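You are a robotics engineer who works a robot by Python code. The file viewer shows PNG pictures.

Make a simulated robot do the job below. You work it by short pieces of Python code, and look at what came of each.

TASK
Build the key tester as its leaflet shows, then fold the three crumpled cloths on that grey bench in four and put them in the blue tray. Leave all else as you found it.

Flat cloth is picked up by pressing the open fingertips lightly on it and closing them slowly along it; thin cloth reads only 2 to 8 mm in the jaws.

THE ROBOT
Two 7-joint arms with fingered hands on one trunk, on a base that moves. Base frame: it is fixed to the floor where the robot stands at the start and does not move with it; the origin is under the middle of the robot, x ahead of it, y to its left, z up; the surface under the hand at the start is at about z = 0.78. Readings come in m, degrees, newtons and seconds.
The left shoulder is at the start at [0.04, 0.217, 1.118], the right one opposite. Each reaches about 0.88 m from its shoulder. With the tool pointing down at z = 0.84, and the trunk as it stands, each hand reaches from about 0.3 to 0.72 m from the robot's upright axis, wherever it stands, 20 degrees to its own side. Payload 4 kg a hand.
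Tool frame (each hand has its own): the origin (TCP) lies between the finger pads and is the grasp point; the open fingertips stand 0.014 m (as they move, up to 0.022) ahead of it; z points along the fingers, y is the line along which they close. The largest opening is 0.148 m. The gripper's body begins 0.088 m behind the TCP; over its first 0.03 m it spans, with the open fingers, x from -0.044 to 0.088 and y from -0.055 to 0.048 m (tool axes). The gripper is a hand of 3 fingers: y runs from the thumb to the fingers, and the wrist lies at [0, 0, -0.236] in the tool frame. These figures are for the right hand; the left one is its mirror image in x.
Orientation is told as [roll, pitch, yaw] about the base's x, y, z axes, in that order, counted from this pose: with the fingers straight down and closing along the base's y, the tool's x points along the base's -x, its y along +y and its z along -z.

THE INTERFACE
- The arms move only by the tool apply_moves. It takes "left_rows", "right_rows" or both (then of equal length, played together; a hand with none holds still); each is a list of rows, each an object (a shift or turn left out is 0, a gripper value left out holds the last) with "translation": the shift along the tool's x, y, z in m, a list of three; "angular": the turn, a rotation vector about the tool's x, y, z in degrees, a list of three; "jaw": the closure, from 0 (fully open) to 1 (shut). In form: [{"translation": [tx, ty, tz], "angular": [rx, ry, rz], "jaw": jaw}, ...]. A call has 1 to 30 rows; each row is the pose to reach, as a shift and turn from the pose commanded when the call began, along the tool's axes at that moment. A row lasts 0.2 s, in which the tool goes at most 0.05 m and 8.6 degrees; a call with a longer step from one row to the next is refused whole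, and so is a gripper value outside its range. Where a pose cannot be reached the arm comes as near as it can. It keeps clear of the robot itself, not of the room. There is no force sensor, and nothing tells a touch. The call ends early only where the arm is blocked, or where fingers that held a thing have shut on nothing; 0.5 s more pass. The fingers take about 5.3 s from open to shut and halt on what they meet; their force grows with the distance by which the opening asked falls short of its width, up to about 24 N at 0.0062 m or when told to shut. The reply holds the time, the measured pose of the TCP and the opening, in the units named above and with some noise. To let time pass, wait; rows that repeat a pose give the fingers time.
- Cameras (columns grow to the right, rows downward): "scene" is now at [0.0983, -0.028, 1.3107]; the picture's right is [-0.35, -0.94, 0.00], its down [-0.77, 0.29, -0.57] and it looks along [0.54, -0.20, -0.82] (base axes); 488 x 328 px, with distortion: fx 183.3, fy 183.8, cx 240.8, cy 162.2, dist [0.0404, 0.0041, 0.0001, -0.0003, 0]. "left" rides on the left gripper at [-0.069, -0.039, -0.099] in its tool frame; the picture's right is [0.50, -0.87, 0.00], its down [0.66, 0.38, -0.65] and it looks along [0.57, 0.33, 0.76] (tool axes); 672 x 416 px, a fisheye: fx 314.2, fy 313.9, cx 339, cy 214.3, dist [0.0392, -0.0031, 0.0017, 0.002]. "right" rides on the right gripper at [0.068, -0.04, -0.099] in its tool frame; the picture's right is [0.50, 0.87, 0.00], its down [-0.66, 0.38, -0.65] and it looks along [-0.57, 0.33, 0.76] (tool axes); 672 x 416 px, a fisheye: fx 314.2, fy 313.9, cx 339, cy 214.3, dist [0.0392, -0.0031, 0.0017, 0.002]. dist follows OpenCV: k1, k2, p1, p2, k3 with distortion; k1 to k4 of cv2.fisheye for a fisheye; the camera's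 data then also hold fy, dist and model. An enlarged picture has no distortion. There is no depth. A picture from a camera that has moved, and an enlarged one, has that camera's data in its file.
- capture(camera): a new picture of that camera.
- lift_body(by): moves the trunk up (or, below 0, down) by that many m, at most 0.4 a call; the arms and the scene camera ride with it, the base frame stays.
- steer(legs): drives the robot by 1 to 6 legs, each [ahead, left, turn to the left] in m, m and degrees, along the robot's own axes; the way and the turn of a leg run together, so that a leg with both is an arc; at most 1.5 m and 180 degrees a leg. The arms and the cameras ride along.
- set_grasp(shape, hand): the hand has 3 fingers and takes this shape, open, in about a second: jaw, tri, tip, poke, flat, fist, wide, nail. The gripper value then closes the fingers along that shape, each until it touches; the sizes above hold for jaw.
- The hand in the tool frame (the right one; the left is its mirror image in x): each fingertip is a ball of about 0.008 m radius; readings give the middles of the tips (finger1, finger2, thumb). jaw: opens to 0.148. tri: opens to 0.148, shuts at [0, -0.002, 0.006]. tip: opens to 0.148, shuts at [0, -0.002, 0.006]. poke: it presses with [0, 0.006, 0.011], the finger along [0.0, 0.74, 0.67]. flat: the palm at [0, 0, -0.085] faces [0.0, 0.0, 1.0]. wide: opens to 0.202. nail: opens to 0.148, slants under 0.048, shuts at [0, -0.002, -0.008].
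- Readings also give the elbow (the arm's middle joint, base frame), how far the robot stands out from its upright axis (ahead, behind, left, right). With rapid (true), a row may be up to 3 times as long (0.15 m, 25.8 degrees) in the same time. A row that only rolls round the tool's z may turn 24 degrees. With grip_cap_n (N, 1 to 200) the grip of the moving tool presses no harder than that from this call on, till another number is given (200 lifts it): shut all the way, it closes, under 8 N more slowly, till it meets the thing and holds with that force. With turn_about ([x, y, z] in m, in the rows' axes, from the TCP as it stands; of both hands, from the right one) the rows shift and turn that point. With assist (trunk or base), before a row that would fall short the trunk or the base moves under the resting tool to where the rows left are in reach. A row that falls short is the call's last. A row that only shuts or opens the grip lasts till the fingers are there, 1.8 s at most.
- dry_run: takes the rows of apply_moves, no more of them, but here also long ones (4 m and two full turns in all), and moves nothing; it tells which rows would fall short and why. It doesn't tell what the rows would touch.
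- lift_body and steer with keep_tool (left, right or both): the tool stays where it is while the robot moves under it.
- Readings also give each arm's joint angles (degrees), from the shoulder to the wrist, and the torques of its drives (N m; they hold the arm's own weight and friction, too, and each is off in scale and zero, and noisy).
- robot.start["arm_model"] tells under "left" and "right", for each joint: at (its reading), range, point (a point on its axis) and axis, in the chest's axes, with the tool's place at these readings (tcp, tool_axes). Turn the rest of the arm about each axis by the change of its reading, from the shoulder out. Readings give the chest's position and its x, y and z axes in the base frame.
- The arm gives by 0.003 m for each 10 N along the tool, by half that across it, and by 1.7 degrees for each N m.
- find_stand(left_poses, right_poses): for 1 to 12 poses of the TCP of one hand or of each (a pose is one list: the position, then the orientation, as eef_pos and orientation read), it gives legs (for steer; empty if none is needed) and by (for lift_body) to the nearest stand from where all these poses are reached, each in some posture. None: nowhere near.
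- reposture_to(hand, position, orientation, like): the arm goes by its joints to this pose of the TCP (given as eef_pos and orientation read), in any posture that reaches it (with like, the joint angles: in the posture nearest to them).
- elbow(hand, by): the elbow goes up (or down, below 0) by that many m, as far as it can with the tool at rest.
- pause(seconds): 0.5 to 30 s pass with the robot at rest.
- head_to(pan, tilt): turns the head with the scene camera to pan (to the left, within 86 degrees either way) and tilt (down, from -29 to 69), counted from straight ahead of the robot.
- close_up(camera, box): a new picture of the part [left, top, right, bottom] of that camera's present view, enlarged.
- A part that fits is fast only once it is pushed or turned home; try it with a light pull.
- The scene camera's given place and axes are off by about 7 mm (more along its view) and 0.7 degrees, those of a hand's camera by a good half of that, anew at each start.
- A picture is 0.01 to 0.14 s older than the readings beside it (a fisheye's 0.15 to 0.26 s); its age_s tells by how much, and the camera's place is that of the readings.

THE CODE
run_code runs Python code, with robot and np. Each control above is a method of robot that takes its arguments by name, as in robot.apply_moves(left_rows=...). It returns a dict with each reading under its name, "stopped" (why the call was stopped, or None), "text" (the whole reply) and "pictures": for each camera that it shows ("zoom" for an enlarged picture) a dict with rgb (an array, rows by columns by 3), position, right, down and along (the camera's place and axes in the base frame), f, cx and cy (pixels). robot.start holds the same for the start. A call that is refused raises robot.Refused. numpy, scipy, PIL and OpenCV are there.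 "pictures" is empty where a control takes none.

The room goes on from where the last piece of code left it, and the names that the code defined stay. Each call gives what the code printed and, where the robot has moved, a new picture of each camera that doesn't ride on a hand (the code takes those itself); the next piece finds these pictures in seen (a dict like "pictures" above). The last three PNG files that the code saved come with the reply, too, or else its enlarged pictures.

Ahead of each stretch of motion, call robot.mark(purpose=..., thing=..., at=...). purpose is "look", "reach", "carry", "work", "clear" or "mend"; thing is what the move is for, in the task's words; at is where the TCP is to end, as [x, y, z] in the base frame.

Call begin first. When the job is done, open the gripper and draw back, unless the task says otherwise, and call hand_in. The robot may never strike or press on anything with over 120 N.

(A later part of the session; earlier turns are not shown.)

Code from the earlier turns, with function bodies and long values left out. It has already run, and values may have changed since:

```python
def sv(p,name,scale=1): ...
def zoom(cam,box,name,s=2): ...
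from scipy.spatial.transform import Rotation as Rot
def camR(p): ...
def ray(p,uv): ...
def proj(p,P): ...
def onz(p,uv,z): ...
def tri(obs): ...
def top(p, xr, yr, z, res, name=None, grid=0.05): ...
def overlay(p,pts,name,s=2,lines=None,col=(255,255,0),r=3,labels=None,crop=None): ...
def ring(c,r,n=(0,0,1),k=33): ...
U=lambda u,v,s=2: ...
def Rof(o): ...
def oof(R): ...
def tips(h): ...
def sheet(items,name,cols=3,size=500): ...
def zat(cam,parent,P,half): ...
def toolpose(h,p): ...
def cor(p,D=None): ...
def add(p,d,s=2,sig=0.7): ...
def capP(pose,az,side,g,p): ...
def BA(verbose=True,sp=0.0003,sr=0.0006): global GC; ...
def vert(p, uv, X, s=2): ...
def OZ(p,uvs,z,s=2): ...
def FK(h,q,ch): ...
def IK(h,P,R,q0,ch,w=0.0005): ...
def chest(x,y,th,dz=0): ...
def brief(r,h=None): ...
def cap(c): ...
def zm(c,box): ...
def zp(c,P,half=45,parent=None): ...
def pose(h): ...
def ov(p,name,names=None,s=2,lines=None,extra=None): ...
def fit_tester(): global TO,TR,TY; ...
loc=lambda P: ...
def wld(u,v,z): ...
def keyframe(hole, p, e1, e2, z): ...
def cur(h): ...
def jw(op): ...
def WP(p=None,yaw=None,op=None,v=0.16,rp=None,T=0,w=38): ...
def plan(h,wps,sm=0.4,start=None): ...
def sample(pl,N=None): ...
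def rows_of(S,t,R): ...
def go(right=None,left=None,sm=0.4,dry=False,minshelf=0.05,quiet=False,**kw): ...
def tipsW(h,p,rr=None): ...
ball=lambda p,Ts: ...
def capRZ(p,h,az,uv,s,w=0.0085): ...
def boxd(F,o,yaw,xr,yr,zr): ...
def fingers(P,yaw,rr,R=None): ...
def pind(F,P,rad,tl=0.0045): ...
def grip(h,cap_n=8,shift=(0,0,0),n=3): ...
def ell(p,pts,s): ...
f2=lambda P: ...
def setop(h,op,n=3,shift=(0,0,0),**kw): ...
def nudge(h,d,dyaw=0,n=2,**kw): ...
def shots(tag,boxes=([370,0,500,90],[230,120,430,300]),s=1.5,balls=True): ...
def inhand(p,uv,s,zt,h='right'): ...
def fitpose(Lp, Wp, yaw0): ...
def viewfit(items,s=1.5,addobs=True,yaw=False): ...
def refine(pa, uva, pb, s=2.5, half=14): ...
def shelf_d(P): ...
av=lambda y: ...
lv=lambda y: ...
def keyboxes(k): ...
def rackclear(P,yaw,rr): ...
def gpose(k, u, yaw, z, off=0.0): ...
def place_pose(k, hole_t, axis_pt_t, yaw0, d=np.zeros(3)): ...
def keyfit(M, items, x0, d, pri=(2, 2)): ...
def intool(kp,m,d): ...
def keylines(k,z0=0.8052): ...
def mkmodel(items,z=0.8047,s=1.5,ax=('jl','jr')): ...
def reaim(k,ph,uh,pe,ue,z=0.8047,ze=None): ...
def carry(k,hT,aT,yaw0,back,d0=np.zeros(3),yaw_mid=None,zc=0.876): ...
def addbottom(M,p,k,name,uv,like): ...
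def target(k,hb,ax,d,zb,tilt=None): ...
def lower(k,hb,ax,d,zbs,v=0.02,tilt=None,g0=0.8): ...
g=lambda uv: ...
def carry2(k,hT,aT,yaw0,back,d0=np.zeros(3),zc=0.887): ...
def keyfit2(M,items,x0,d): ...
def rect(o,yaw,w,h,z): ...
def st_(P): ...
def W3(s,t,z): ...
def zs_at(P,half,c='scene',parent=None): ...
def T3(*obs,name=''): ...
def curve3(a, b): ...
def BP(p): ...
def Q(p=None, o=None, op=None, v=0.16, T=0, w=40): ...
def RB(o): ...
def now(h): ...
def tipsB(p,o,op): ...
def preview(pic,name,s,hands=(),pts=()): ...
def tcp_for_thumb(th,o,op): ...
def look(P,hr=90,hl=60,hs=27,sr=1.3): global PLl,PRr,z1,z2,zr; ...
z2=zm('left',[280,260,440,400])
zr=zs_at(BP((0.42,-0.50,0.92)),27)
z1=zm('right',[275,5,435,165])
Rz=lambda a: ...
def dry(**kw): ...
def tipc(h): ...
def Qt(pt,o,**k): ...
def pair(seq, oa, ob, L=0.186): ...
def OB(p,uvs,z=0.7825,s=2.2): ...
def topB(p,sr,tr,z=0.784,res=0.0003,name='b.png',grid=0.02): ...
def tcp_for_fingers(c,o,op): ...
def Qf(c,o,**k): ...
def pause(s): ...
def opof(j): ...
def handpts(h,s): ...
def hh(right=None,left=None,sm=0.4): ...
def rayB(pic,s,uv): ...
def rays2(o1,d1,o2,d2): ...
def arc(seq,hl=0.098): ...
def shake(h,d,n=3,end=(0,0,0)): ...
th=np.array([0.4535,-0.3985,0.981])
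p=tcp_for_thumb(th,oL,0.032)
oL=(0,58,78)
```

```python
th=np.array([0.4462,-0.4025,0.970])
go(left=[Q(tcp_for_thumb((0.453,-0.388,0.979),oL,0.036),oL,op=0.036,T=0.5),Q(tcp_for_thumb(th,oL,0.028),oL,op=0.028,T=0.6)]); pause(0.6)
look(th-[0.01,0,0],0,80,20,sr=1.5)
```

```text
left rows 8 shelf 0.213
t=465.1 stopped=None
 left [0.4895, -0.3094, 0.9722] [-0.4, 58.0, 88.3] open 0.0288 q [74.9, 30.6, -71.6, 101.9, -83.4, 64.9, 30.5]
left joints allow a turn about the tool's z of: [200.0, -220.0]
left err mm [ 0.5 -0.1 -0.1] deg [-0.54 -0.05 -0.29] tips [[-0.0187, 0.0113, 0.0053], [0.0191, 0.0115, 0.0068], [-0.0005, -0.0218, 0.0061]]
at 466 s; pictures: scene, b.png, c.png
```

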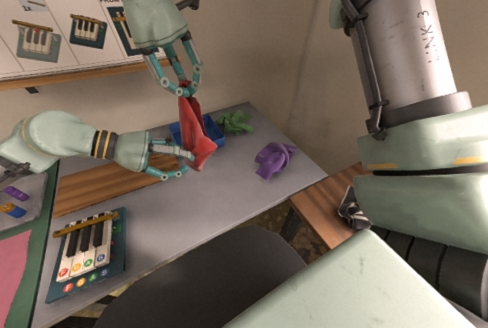

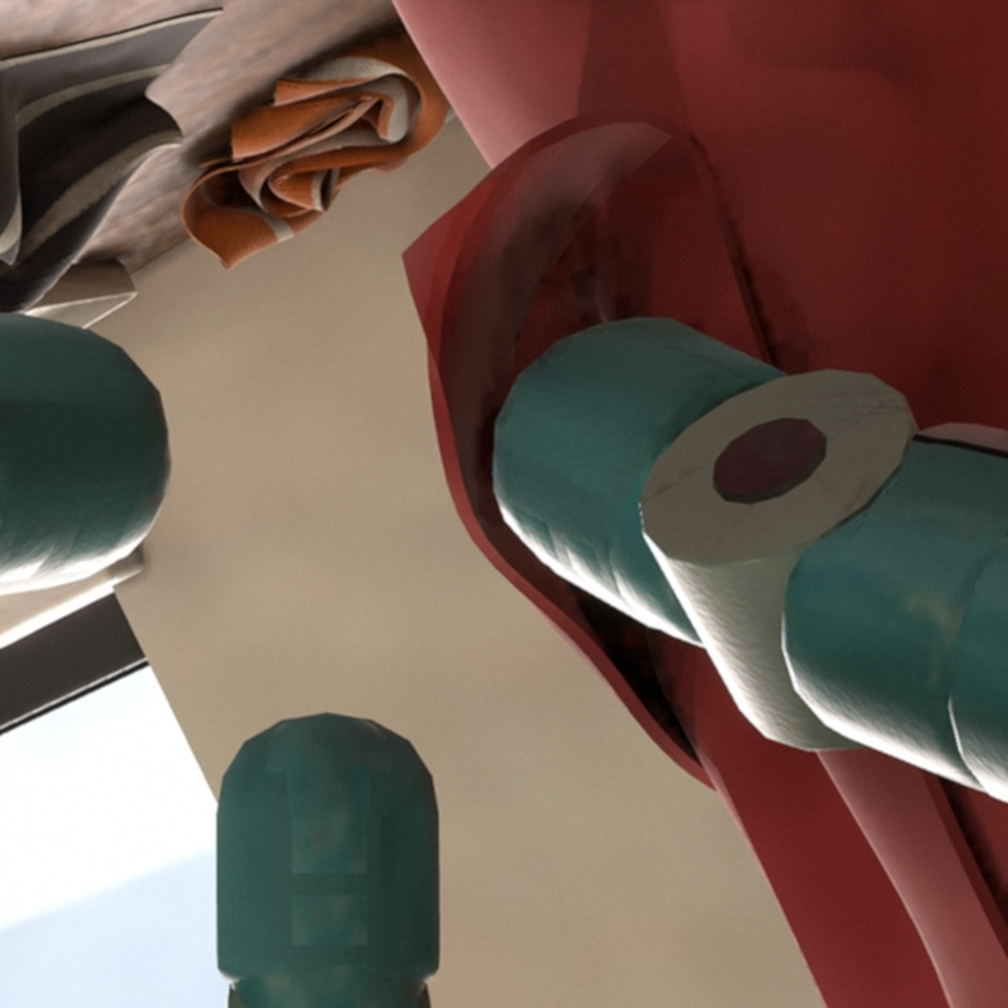

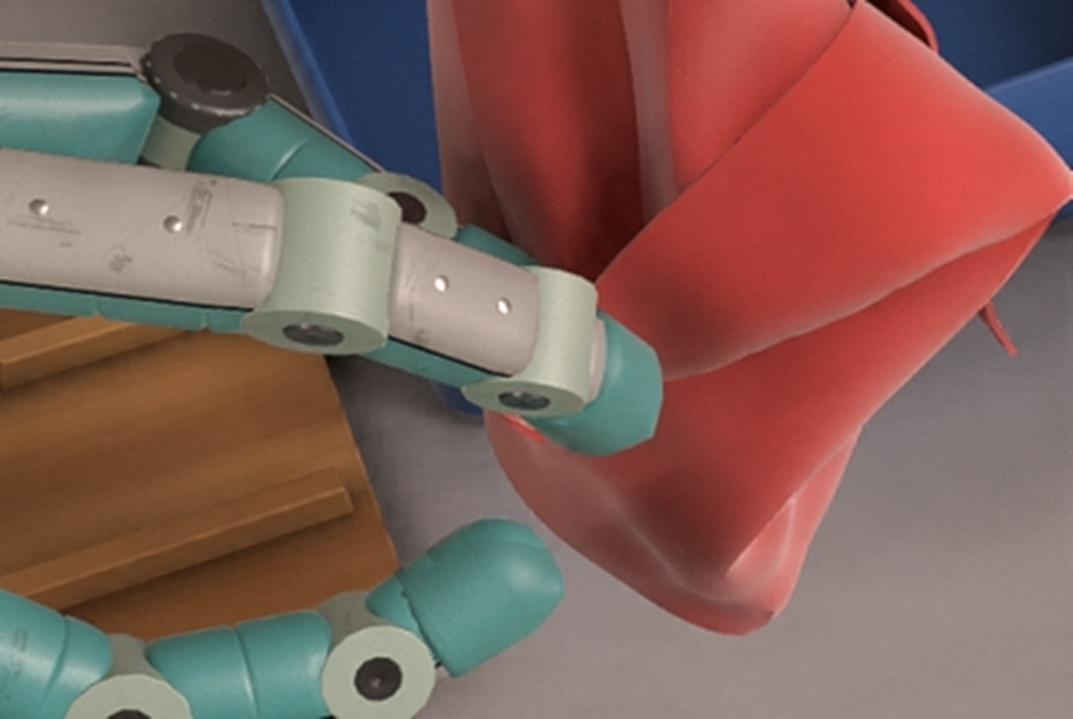

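```python
T3((z2,1.5,(402,255)),(zr,2.2,(543,440)),name='A')
curve3((zr,2.2,[(598,280),(630,245),(660,215),(740,135)]),(z2,1.5,[(402,255),(430,360),(445,460),(490,550),(560,620),(640,720),(710,785)]))
for uv in [(430,360),(445,460),(490,550)]:
    o_,d_=rayB(z2,1.5,uv); print(uv,[np.round(o_+d_*(t-o_[1])/d_[1],3).tolist() for t in(-0.39,-0.40,-0.41)])
print(tipsB(*now('left'),0.0288))
```

```text
A [ 0.4398 -0.4006  0.9505] err mm [0.2 0.2]
(598, 280) [[0.434, -0.414, 0.983]]
(630, 245) [[0.433, -0.42, 0.988]]
(660, 215) [[0.433, -0.425, 0.992]]
(740, 135) [[0.431, -0.438, 1.002]]
(430, 360) [[0.443, -0.39, 0.959], [0.439, -0.4, 0.958], [0.435, -0.41, 0.957]]
(445, 460) [[0.441, -0.39, 0.965], [0.437, -0.4, 0.965], [0.432, -0.41, 0.965]]
(490, 550) [[0.441, -0.39, 0.971], [0.437, -0.4, 0.972], [0.433, -0.41, 0.972]]
[[ 0.4118 -0.4059  0.9859]
 [ 0.4162 -0.3858  0.9531]
 [ 0.4469 -0.4027  0.9697]]
at 466 s; pictures: none, as the robot has not moved
```

```python
o2=(0,55,114); th=np.array([0.4455,-0.4045,0.969]); th2=th+[-0.005,-0.005,-0.001]
w=[Q(tcp_for_thumb(th,o2,0.028),o2,w=36),Q(tcp_for_thumb(th2,o2,0.006),o2,op=0.0,T=1.2),Q(T=0.4)]
print(dry(left=w),hh(None,w).min())
go(left=w,grip_cap_n=14); pause(0.5)
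look(tipc('left'),0,90,24,sr=1.3)
```

```text
every row is in reach 92
left rows 16 shelf 0.224
t=469.6 stopped=None
 left [0.4945, -0.3253, 0.971] [0.2, 55.1, 124.7] open 0.0123 q [77.8, 30.3, -76.9, 126.5, -140.5, 63.0, 108.1]
left joints allow a turn about the tool's z of: [340.0, -110.0]
left err mm [-0.2  0.1  0.5] deg [0.04 0.11 0.13] tips [[-0.0051, 0.0031, 0.0022], [0.0048, 0.0026, 0.0025], [0.0, -0.0098, 0.0039]]
at 470 s; pictures: scene, b.png, c.png
```

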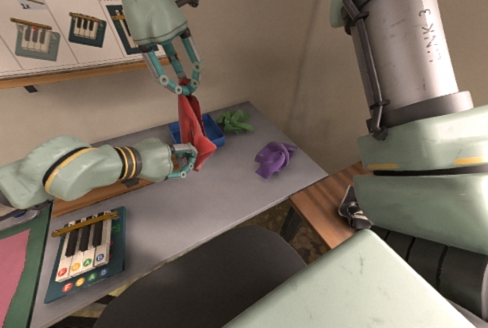

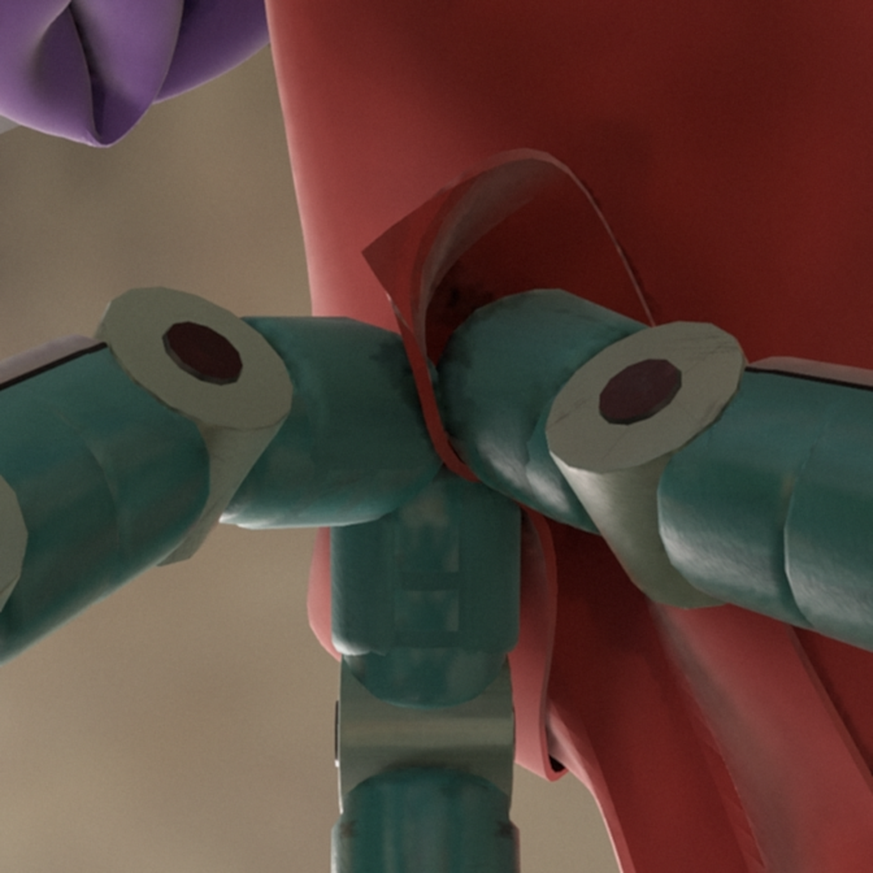

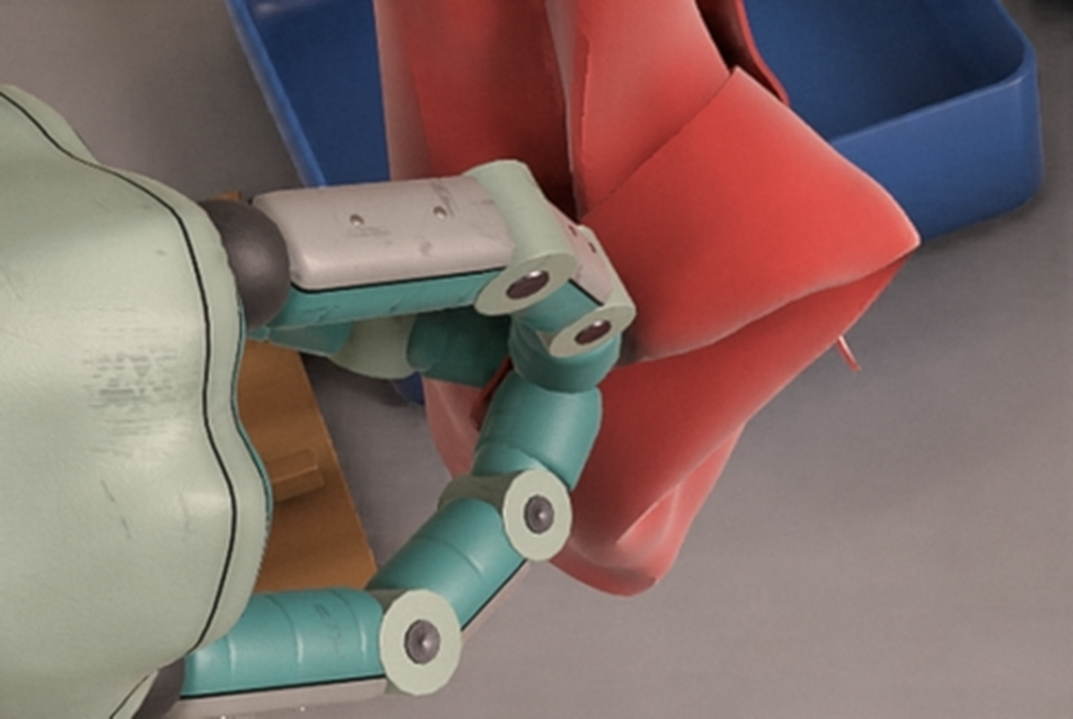

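```python
def rollo(o,th,prev):
    e=np.array(oof(RB(o)@Rot.from_euler('z',th,degrees=True).as_matrix())); e[2]+=360*np.round((prev-e[2])/360); return e
K0=tipc('right'); P0=tipc('left'); print(K0,P0)
ths=[0,45,90,135,180]; PL=np.array([P0,(0.412,-0.395,0.968),(0.405,-0.365,0.970),(0.415,-0.335,0.99),(0.44,-0.31,1.035)])
PR=np.array([K0,K0+[0,-0.004,-0.002],(0.45,-0.46,1.125),(0.45,-0.485,1.105),(0.45,-0.508,1.075)])
wl=[];wr=[];prev=114
for th_ in np.arange(15,181,15):
    f=th_/180; o=rollo((0,55-3*f,114-20*min(1,2*f)),th_,prev); prev=o[2]
    wl.append(Qt([np.interp(th_,ths,PL[:,j]) for j in range(3)],o,T=0.4,w=200)); wr.append(Qt([np.interp(th_,ths,PR[:,j]) for j in range(3)],(0,12-12*f,85),T=0.4,w=200))
print(o); print(hh(wr,wl)); print(dry(right=wr,left=wl))
```

```text
[ 0.4493 -0.4448  1.1392] [ 0.4302 -0.4113  0.9702]
[ -0. -52. -86.]
[ 92  94  97 100 104 107 111 111 109 108 108 109 111 114 113 111 111 113 117 121 128 137 143 143 143 144]
every row is in reach
at 470 s; pictures: scene
```

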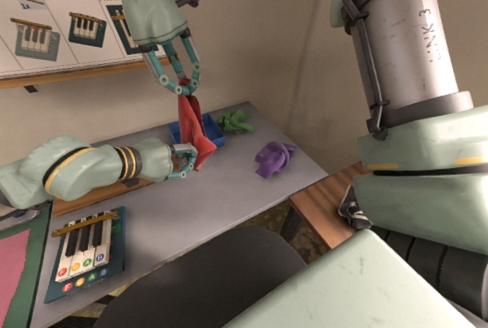

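```python
robot.mark(purpose='mend',thing='red cloth, cuff folded down and spread',at=BP(PL[-1]).tolist())
go(right=wr,left=wl); pause(1.5)
look((0.45,-0.41,0.97),'full','full',70)
```

```text
left rows 26 shelf 0.256
right rows 26 shelf 0.232
t=476.5 stopped=None
 left [0.4892, -0.2231, 1.0359] [-0.3, -52.1, -75.3] open 0.0123 q [94.5, 45.1, -84.1, 111.7, -78.7, 56.7, -130.7]
 right [0.5339, -0.4176, 1.0776] [0.2, 0.2, 95.5] open 0.0085 q [122.1, 34.5, -101.8, 96.8, -101.7, 115.3, 27.3]
left joints allow a turn about the tool's z of: [40.0, -360.0]
right joints allow a turn about the tool's z of: [150.0, -200.0]
left err mm [-0.6 -0.  -1.1] deg [-0.33 -0.04  0.13] tips [[-0.0051, 0.0031, 0.0022], [0.0048, 0.0026, 0.0025], [0.0, -0.0098, 0.0039]]
right err mm [ 0.8  0.2 -0.6] deg [0.11 0.16 0.05] tips [[0.0051, 0.0039, 0.0033], [-0.005, 0.0045, 0.0031], [0.0, -0.009, 0.0038]]
at 479 s; pictures: scene, a.png, b.png, c.png
```

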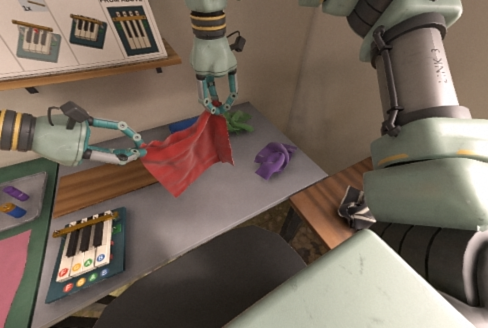

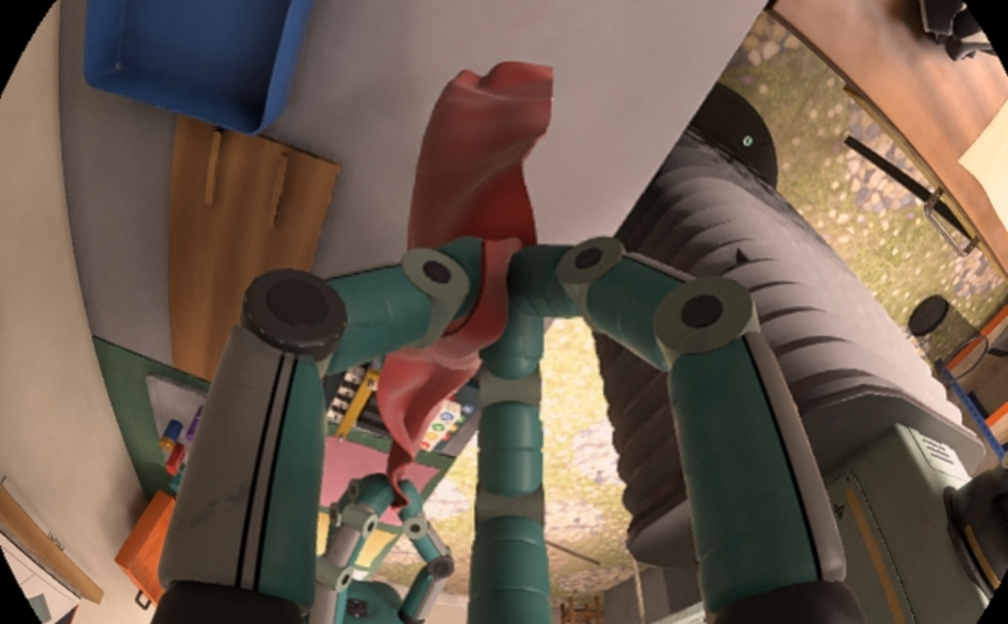

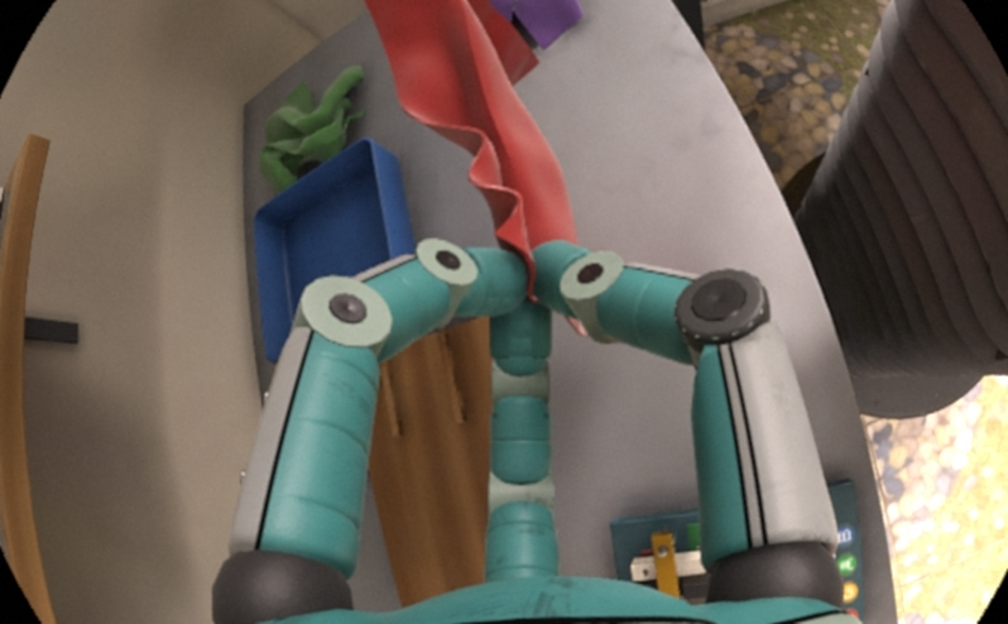

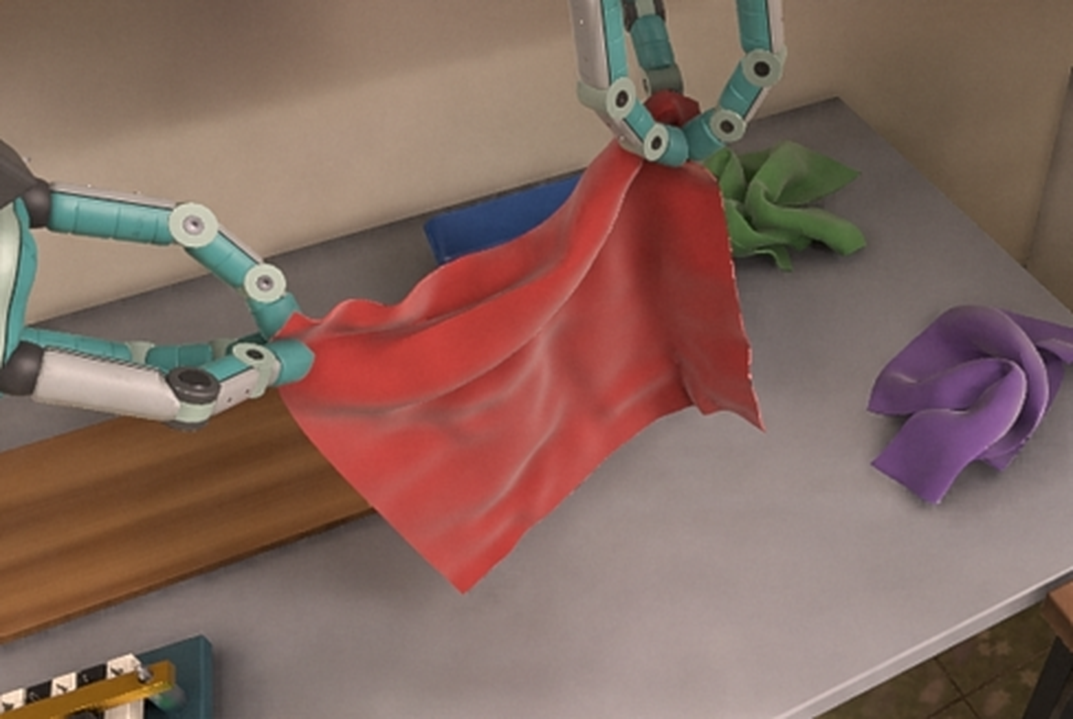

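```python
oa,ob=(0,4,85),(0,-32,-86)
seq=[(0.39,-0.435,1.05,1.052,1.0),(0.335,-0.44,1.025,1.03,0.7),(0.333,-0.44,1.0,1.0,0.5),(0.40,-0.44,0.965,0.963,0.7),(0.57,-0.44,0.868,0.866,1.6)]
kw=pair(seq,oa,ob,0.212); print(dry(**kw),hh(**kw).min())
kw2=pair(seq+[(0.50,-0.44,0.866,0.866,0.6),(0.44,-0.44,0.83,0.83,0.6),(0.40,-0.44,0.80,0.80,0.6)],oa,ob,0.212); print(dry(**kw2))
```

```text
every row is in reach 127
every row is in reach
at 481 s; pictures: scene
```

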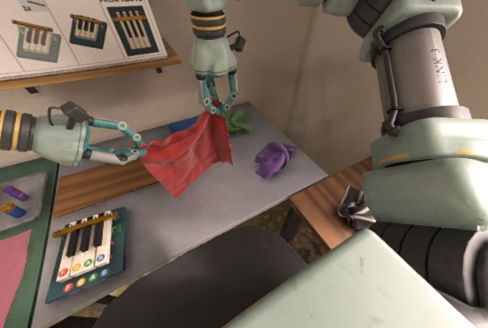

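```python
robot.mark(purpose='work',thing='red cloth, laid out for the first fold',at=BP((0.57,-0.44,0.868)).tolist())
go(**kw); pause(0.7)
look((0.47,-0.44,0.80),'full','full',50); topB(zr,(0.30,0.62),(-0.62,-0.26),0.783,0.0004,'a.png')
```

```text
left rows 25 shelf 0.126
right rows 25 shelf 0.116
t=487.0 stopped=None
 left [0.6223, -0.2221, 0.8687] [0.1, -31.8, -75.6] open 0.0119 q [89.9, 21.6, -98.8, 73.1, -84.5, 65.9, -150.9]
 right [0.6582, -0.4335, 0.8711] [0.1, 4.2, 95.6] open 0.0085 q [98.7, 27.8, -108.4, 74.0, -111.3, 98.0, 19.5]
left joints allow a turn about the tool's z of: [20.0, -350.0]
right joints allow a turn about the tool's z of: [160.0, -190.0]
left err mm [0.3 2.  0.1] deg [ 0.07  0.22 -0.14] tips [[-0.0051, 0.0031, 0.0022], [0.0045, 0.002, 0.0028], [0.0, -0.0098, 0.0039]]
right err mm [ 0.3 -0.7  0.2] deg [-0.05  0.16  0.08] tips [[0.0051, 0.0039, 0.0033], [-0.005, 0.0045, 0.0031], [0.0, -0.009, 0.0038]]
at 488 s; pictures: scene, b.png, c.png, a.png
```

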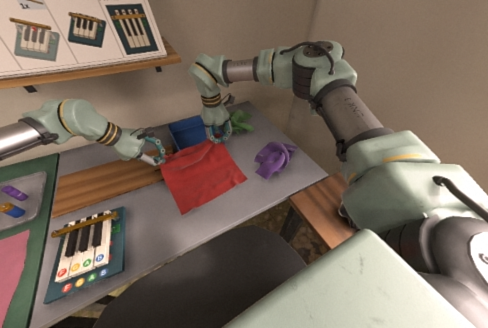

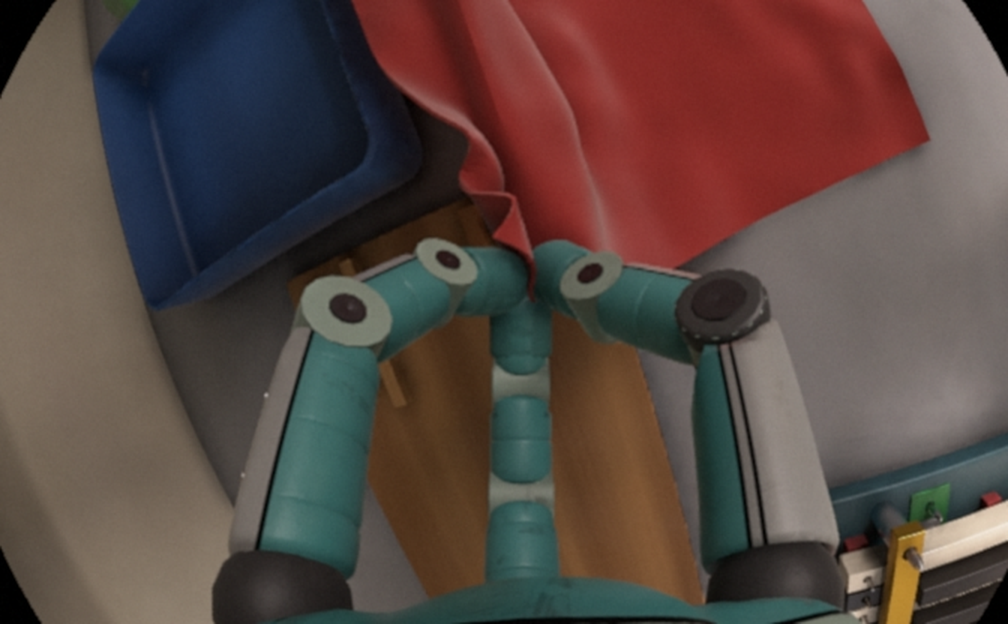

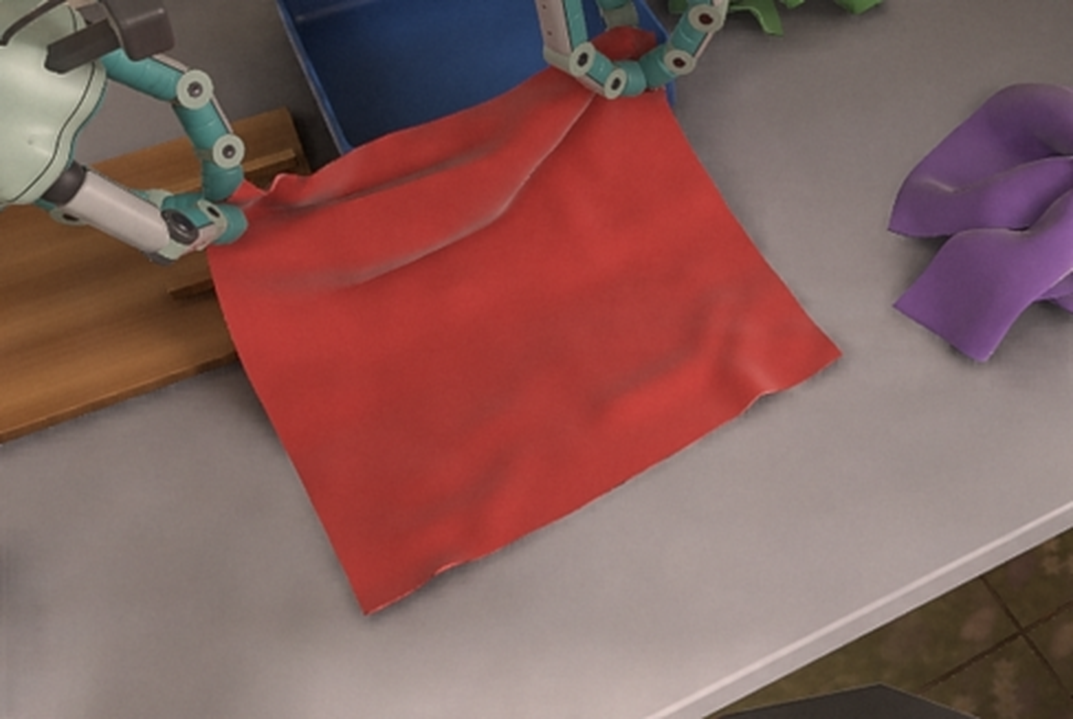

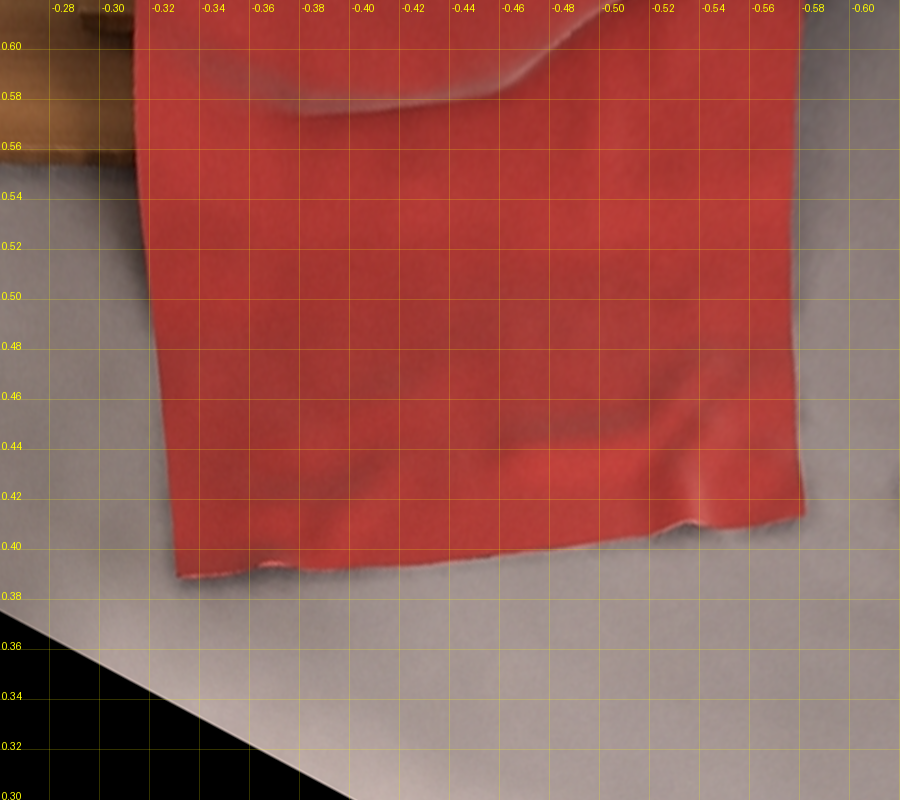

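```python
def foldpath(tR,tL,oa,ob,steps=((0.100,0.868,0.6),(0.052,0.853,0.5),(0.020,0.828,0.45),(0.004,0.808,0.4))):
    tR,tL=np.array(tR),np.array(tL); e=(tL-tR)/np.linalg.norm(tL-tR); n=np.array([e[1],-e[0]])
    return dict(right=[Qt(np.r_[tR+d*n,z],oa,T=T) for d,z,T in steps],left=[Qt(np.r_[tL+d*n,z],ob,T=T) for d,z,T in steps])
Bc,Cc=OB(zr,[(366,613),(842,354)],0.7825); print(Bc,Cc)
tR=(0.4324,-0.554); tL=(0.418,-0.340); oa,ob=(0,4,90),(0,-32,-83)
kw=foldpath(tR,tL,oa,ob); print(dry(**kw))
robot.mark(purpose='work',thing='red cloth, first fold',at=BP(np.r_[tR,0.80]).tolist())
go(**kw); pause(0.6)
look((0.46,-0.45,0.79),'full','full',45)
```

```text
[ 0.3903 -0.3313  0.7825] [ 0.4146 -0.5819  0.7825]
every row is in reach
left rows 12 shelf 0.13
right rows 12 shelf 0.12
t=491.5 stopped=None
 left [0.4775, -0.2572, 0.8104] [0.0, -31.8, -72.5] open 0.0119 q [88.3, 30.6, -107.7, 111.8, -111.1, 48.3, -103.3]
 right [0.5281, -0.4638, 0.8106] [-0.1, 4.0, 100.3] open 0.0085 q [94.3, 41.5, -109.1, 110.2, -121.8, 92.3, 41.9]
left joints allow a turn about the tool's z of: [80.0, -320.0]
right joints allow a turn about the tool's z of: [160.0, -220.0]
left err mm [-0.1 -0.7 -0.1] deg [-0.02  0.25  0.04] tips [[-0.0057, 0.0032, 0.0026], [0.0045, 0.002, 0.0028], [0.0, -0.0098, 0.0039]]
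right err mm [ 0.3  0.9 -0.4] deg [-0.17 -0.07 -0.16] tips [[0.0051, 0.0039, 0.0033], [-0.005, 0.0045, 0.0031], [0.0, -0.009, 0.0038]]
at 492 s; pictures: scene, a.png, b.png, c.png
```

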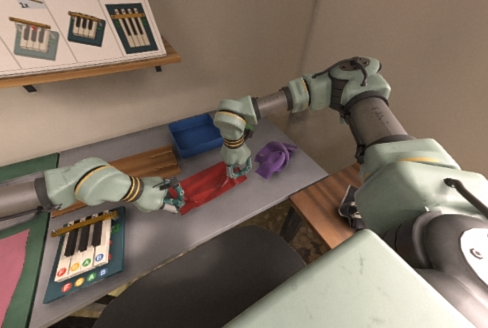

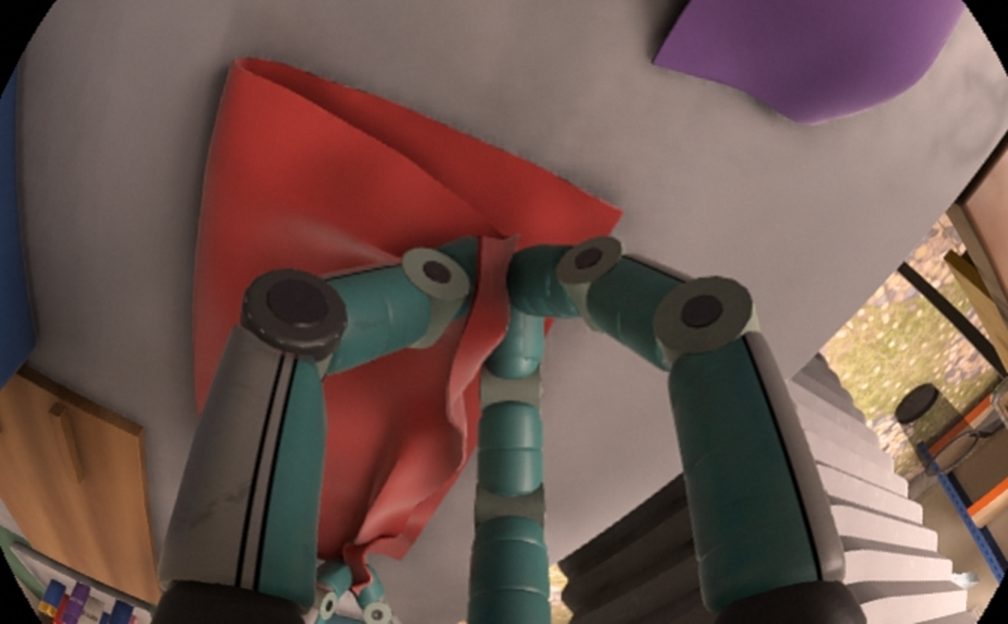

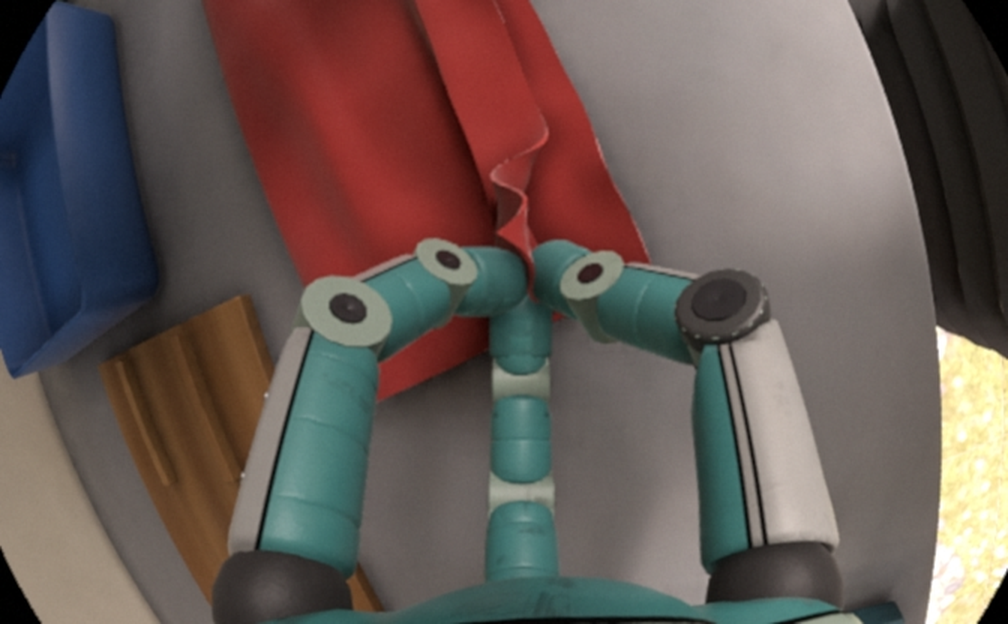

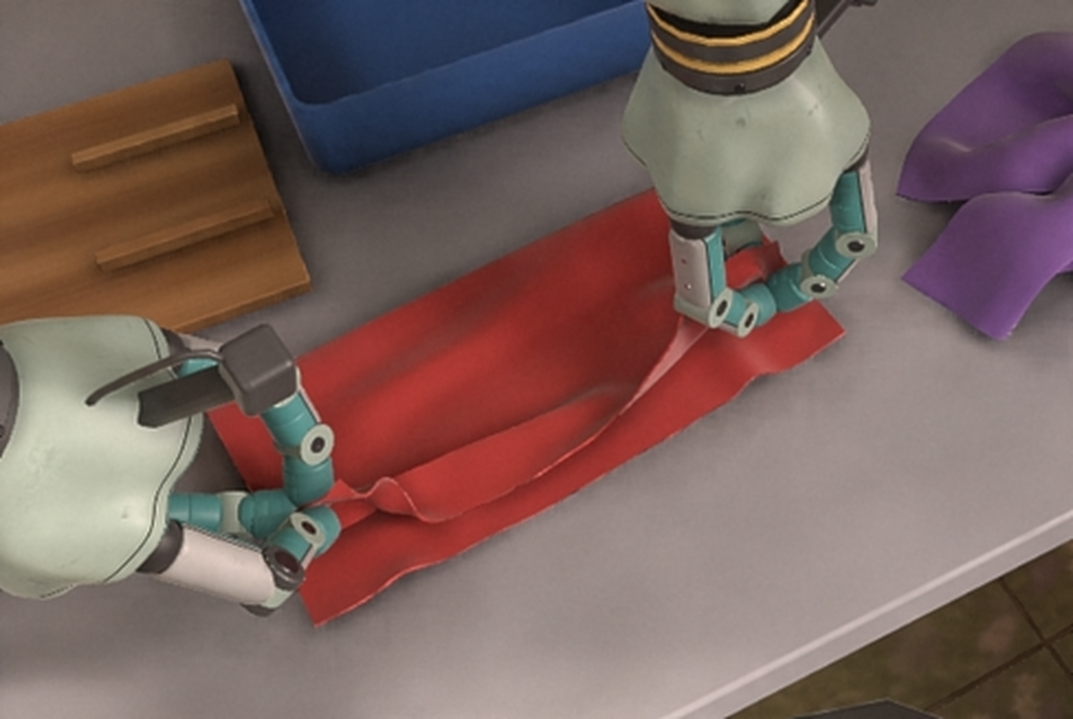

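```python
print(OB(zr,[(316,626),(846,335)],0.7825)); print(OB(zr,[(300,357),(480,268),(653,187)],0.789))
print(OB(z1,[(623,211)],0.7825,1.5),OB(z1,[(236,62)],0.788,1.5))
print(OB(z2,[(380,400),(490,350)],0.786,1.5),OB(z2,[(205,0),(300,280)],0.788,1.5))
print(tipc('right'),tipc('left'))
```

```text
[[ 0.3873 -0.3306  0.7825]
 [ 0.4126 -0.5814  0.7825]]
[[ 0.5114 -0.3608  0.789 ]
 [ 0.5221 -0.4484  0.789 ]
 [ 0.5308 -0.5404  0.789 ]]
[[ 0.4111 -0.581   0.7825]] [[ 0.528  -0.5721  0.788 ]]
[[ 0.4972 -0.3152  0.786 ]
 [ 0.446  -0.3229  0.786 ]] [[ 0.5261 -0.5175  0.788 ]
 [ 0.5125 -0.3704  0.788 ]]
[ 0.4368 -0.5527  0.8075] [ 0.4218 -0.3404  0.8079]
at 492 s; pictures: none, as the robot has not moved
```

```python
def setdown(tR,tL,oa,ob,shR=-0.017,shL=-0.013,zR=0.800,zL=0.801):
    tR,tL=np.array(tR),np.array(tL); e=(tL-tR)/np.linalg.norm(tL-tR); n=np.array([e[1],-e[0]])
    wr=[Qt(np.r_[tR,zR],oa,T=0.4),Qt(np.r_[tR+shR*n,zR+0.001],oa,op=0.04,T=1.4),Qt(np.r_[tR+(shR-0.012)*n,zR+0.02],oa,T=0.4)]
    wl=[Qt(np.r_[tL,zL],ob,T=0.4),Qt(np.r_[tL+shL*n,zL+0.007],ob,op=0.04,T=1.4),Qt(np.r_[tL+(shL-0.012)*n,zL+0.028],ob,T=0.4)]
    return wr,wl
wr,wl=setdown((0.432,-0.5545),(0.4165,-0.339),oa,ob)
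wr+=[Qt((0.41,-0.54,0.88),(-5,2,92),op=0.055,v=0.12)]
wl+=[Qt((0.395,-0.30,0.90),(0,-28,-70),op=0.044,v=0.14)]
print(dry(right=wr,left=wl))
robot.mark(purpose='clear',thing='red cloth, folded once',at=BP((0.41,-0.54,0.88)).tolist())
go(right=wr,left=wl); pause(0.7)
look((0.46,-0.45,0.79),'full','full',45)
```

```text
every row is in reach
left rows 17 shelf 0.291
right rows 17 shelf 0.257
t=495.8 stopped=None
 left [0.4426, -0.2219, 0.9022] [-0.3, -28.3, -59.3] open 0.0425 q [99.8, 37.3, -103.3, 127.0, -115.6, 61.8, -83.7]
 right [0.4991, -0.4563, 0.8838] [-4.7, 1.7, 102.6] open 0.0549 q [101.9, 45.2, -104.7, 122.1, -120.8, 96.7, 45.0]
left joints allow a turn about the tool's z of: [120.0, -300.0]
right joints allow a turn about the tool's z of: [160.0, -220.0]
left err mm [-0.9  0.2 -0.3] deg [-0.29 -0.31  0.2 ] tips [[-0.0261, 0.0151, 0.0063], [0.0261, 0.0152, 0.0062], [-0.0007, -0.0297, 0.0061]]
right err mm [-0.2  0.1  0.8] deg [ 0.2  -0.29  0.13] tips [[0.0304, 0.0181, 0.0066], [-0.0309, 0.0179, 0.0062], [-0.0002, -0.0346, 0.0054]]
at 497 s; pictures: scene, a.png, b.png, c.png
```

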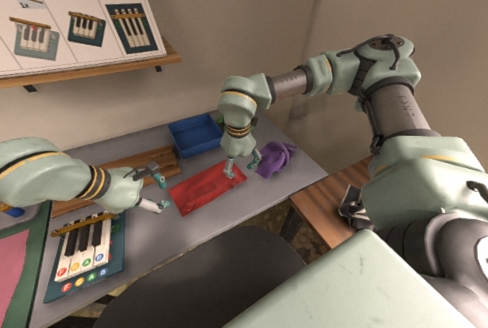

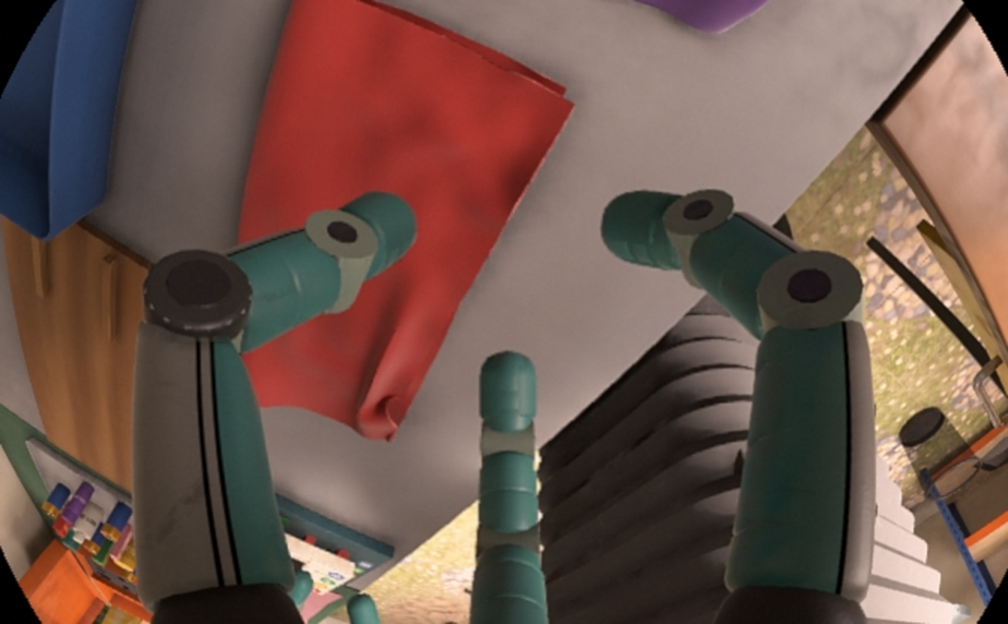

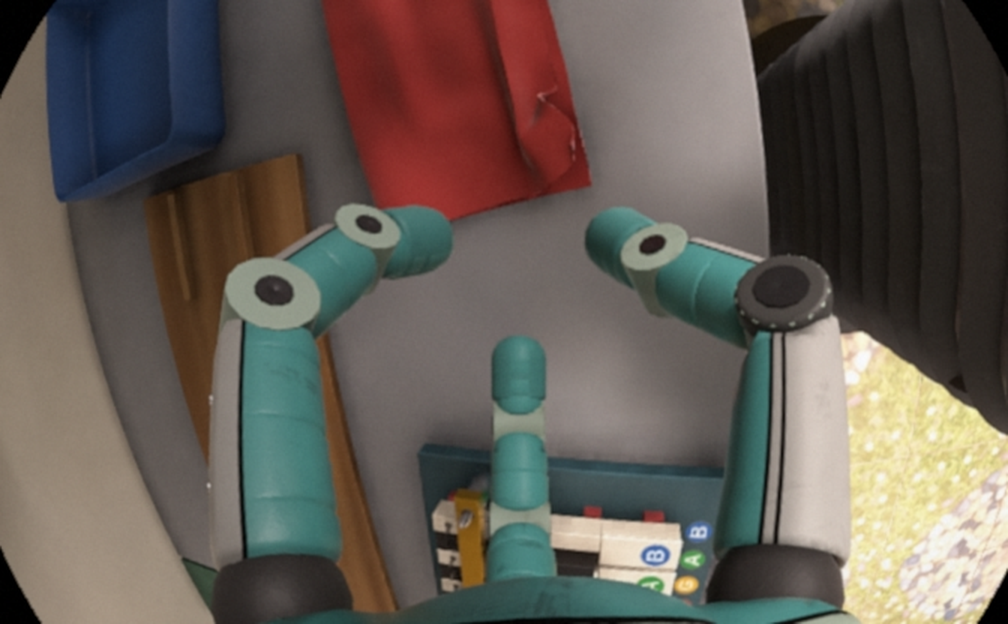

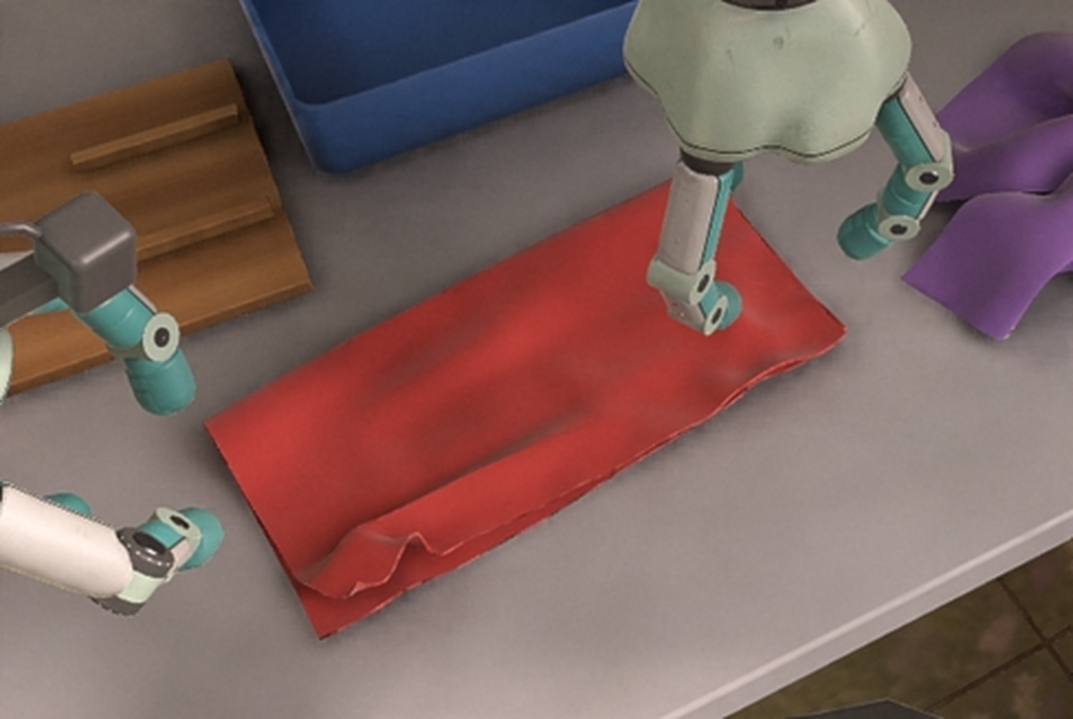

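```python
zF=zr; topB(zF,(0.35,0.57),(-0.61,-0.29),0.785,0.0003,'a.png')
look((0.405,-0.35,0.795),0,55,14,sr=1.5)
```

```text
at 497 s; pictures: a.png, b.png, c.png
```

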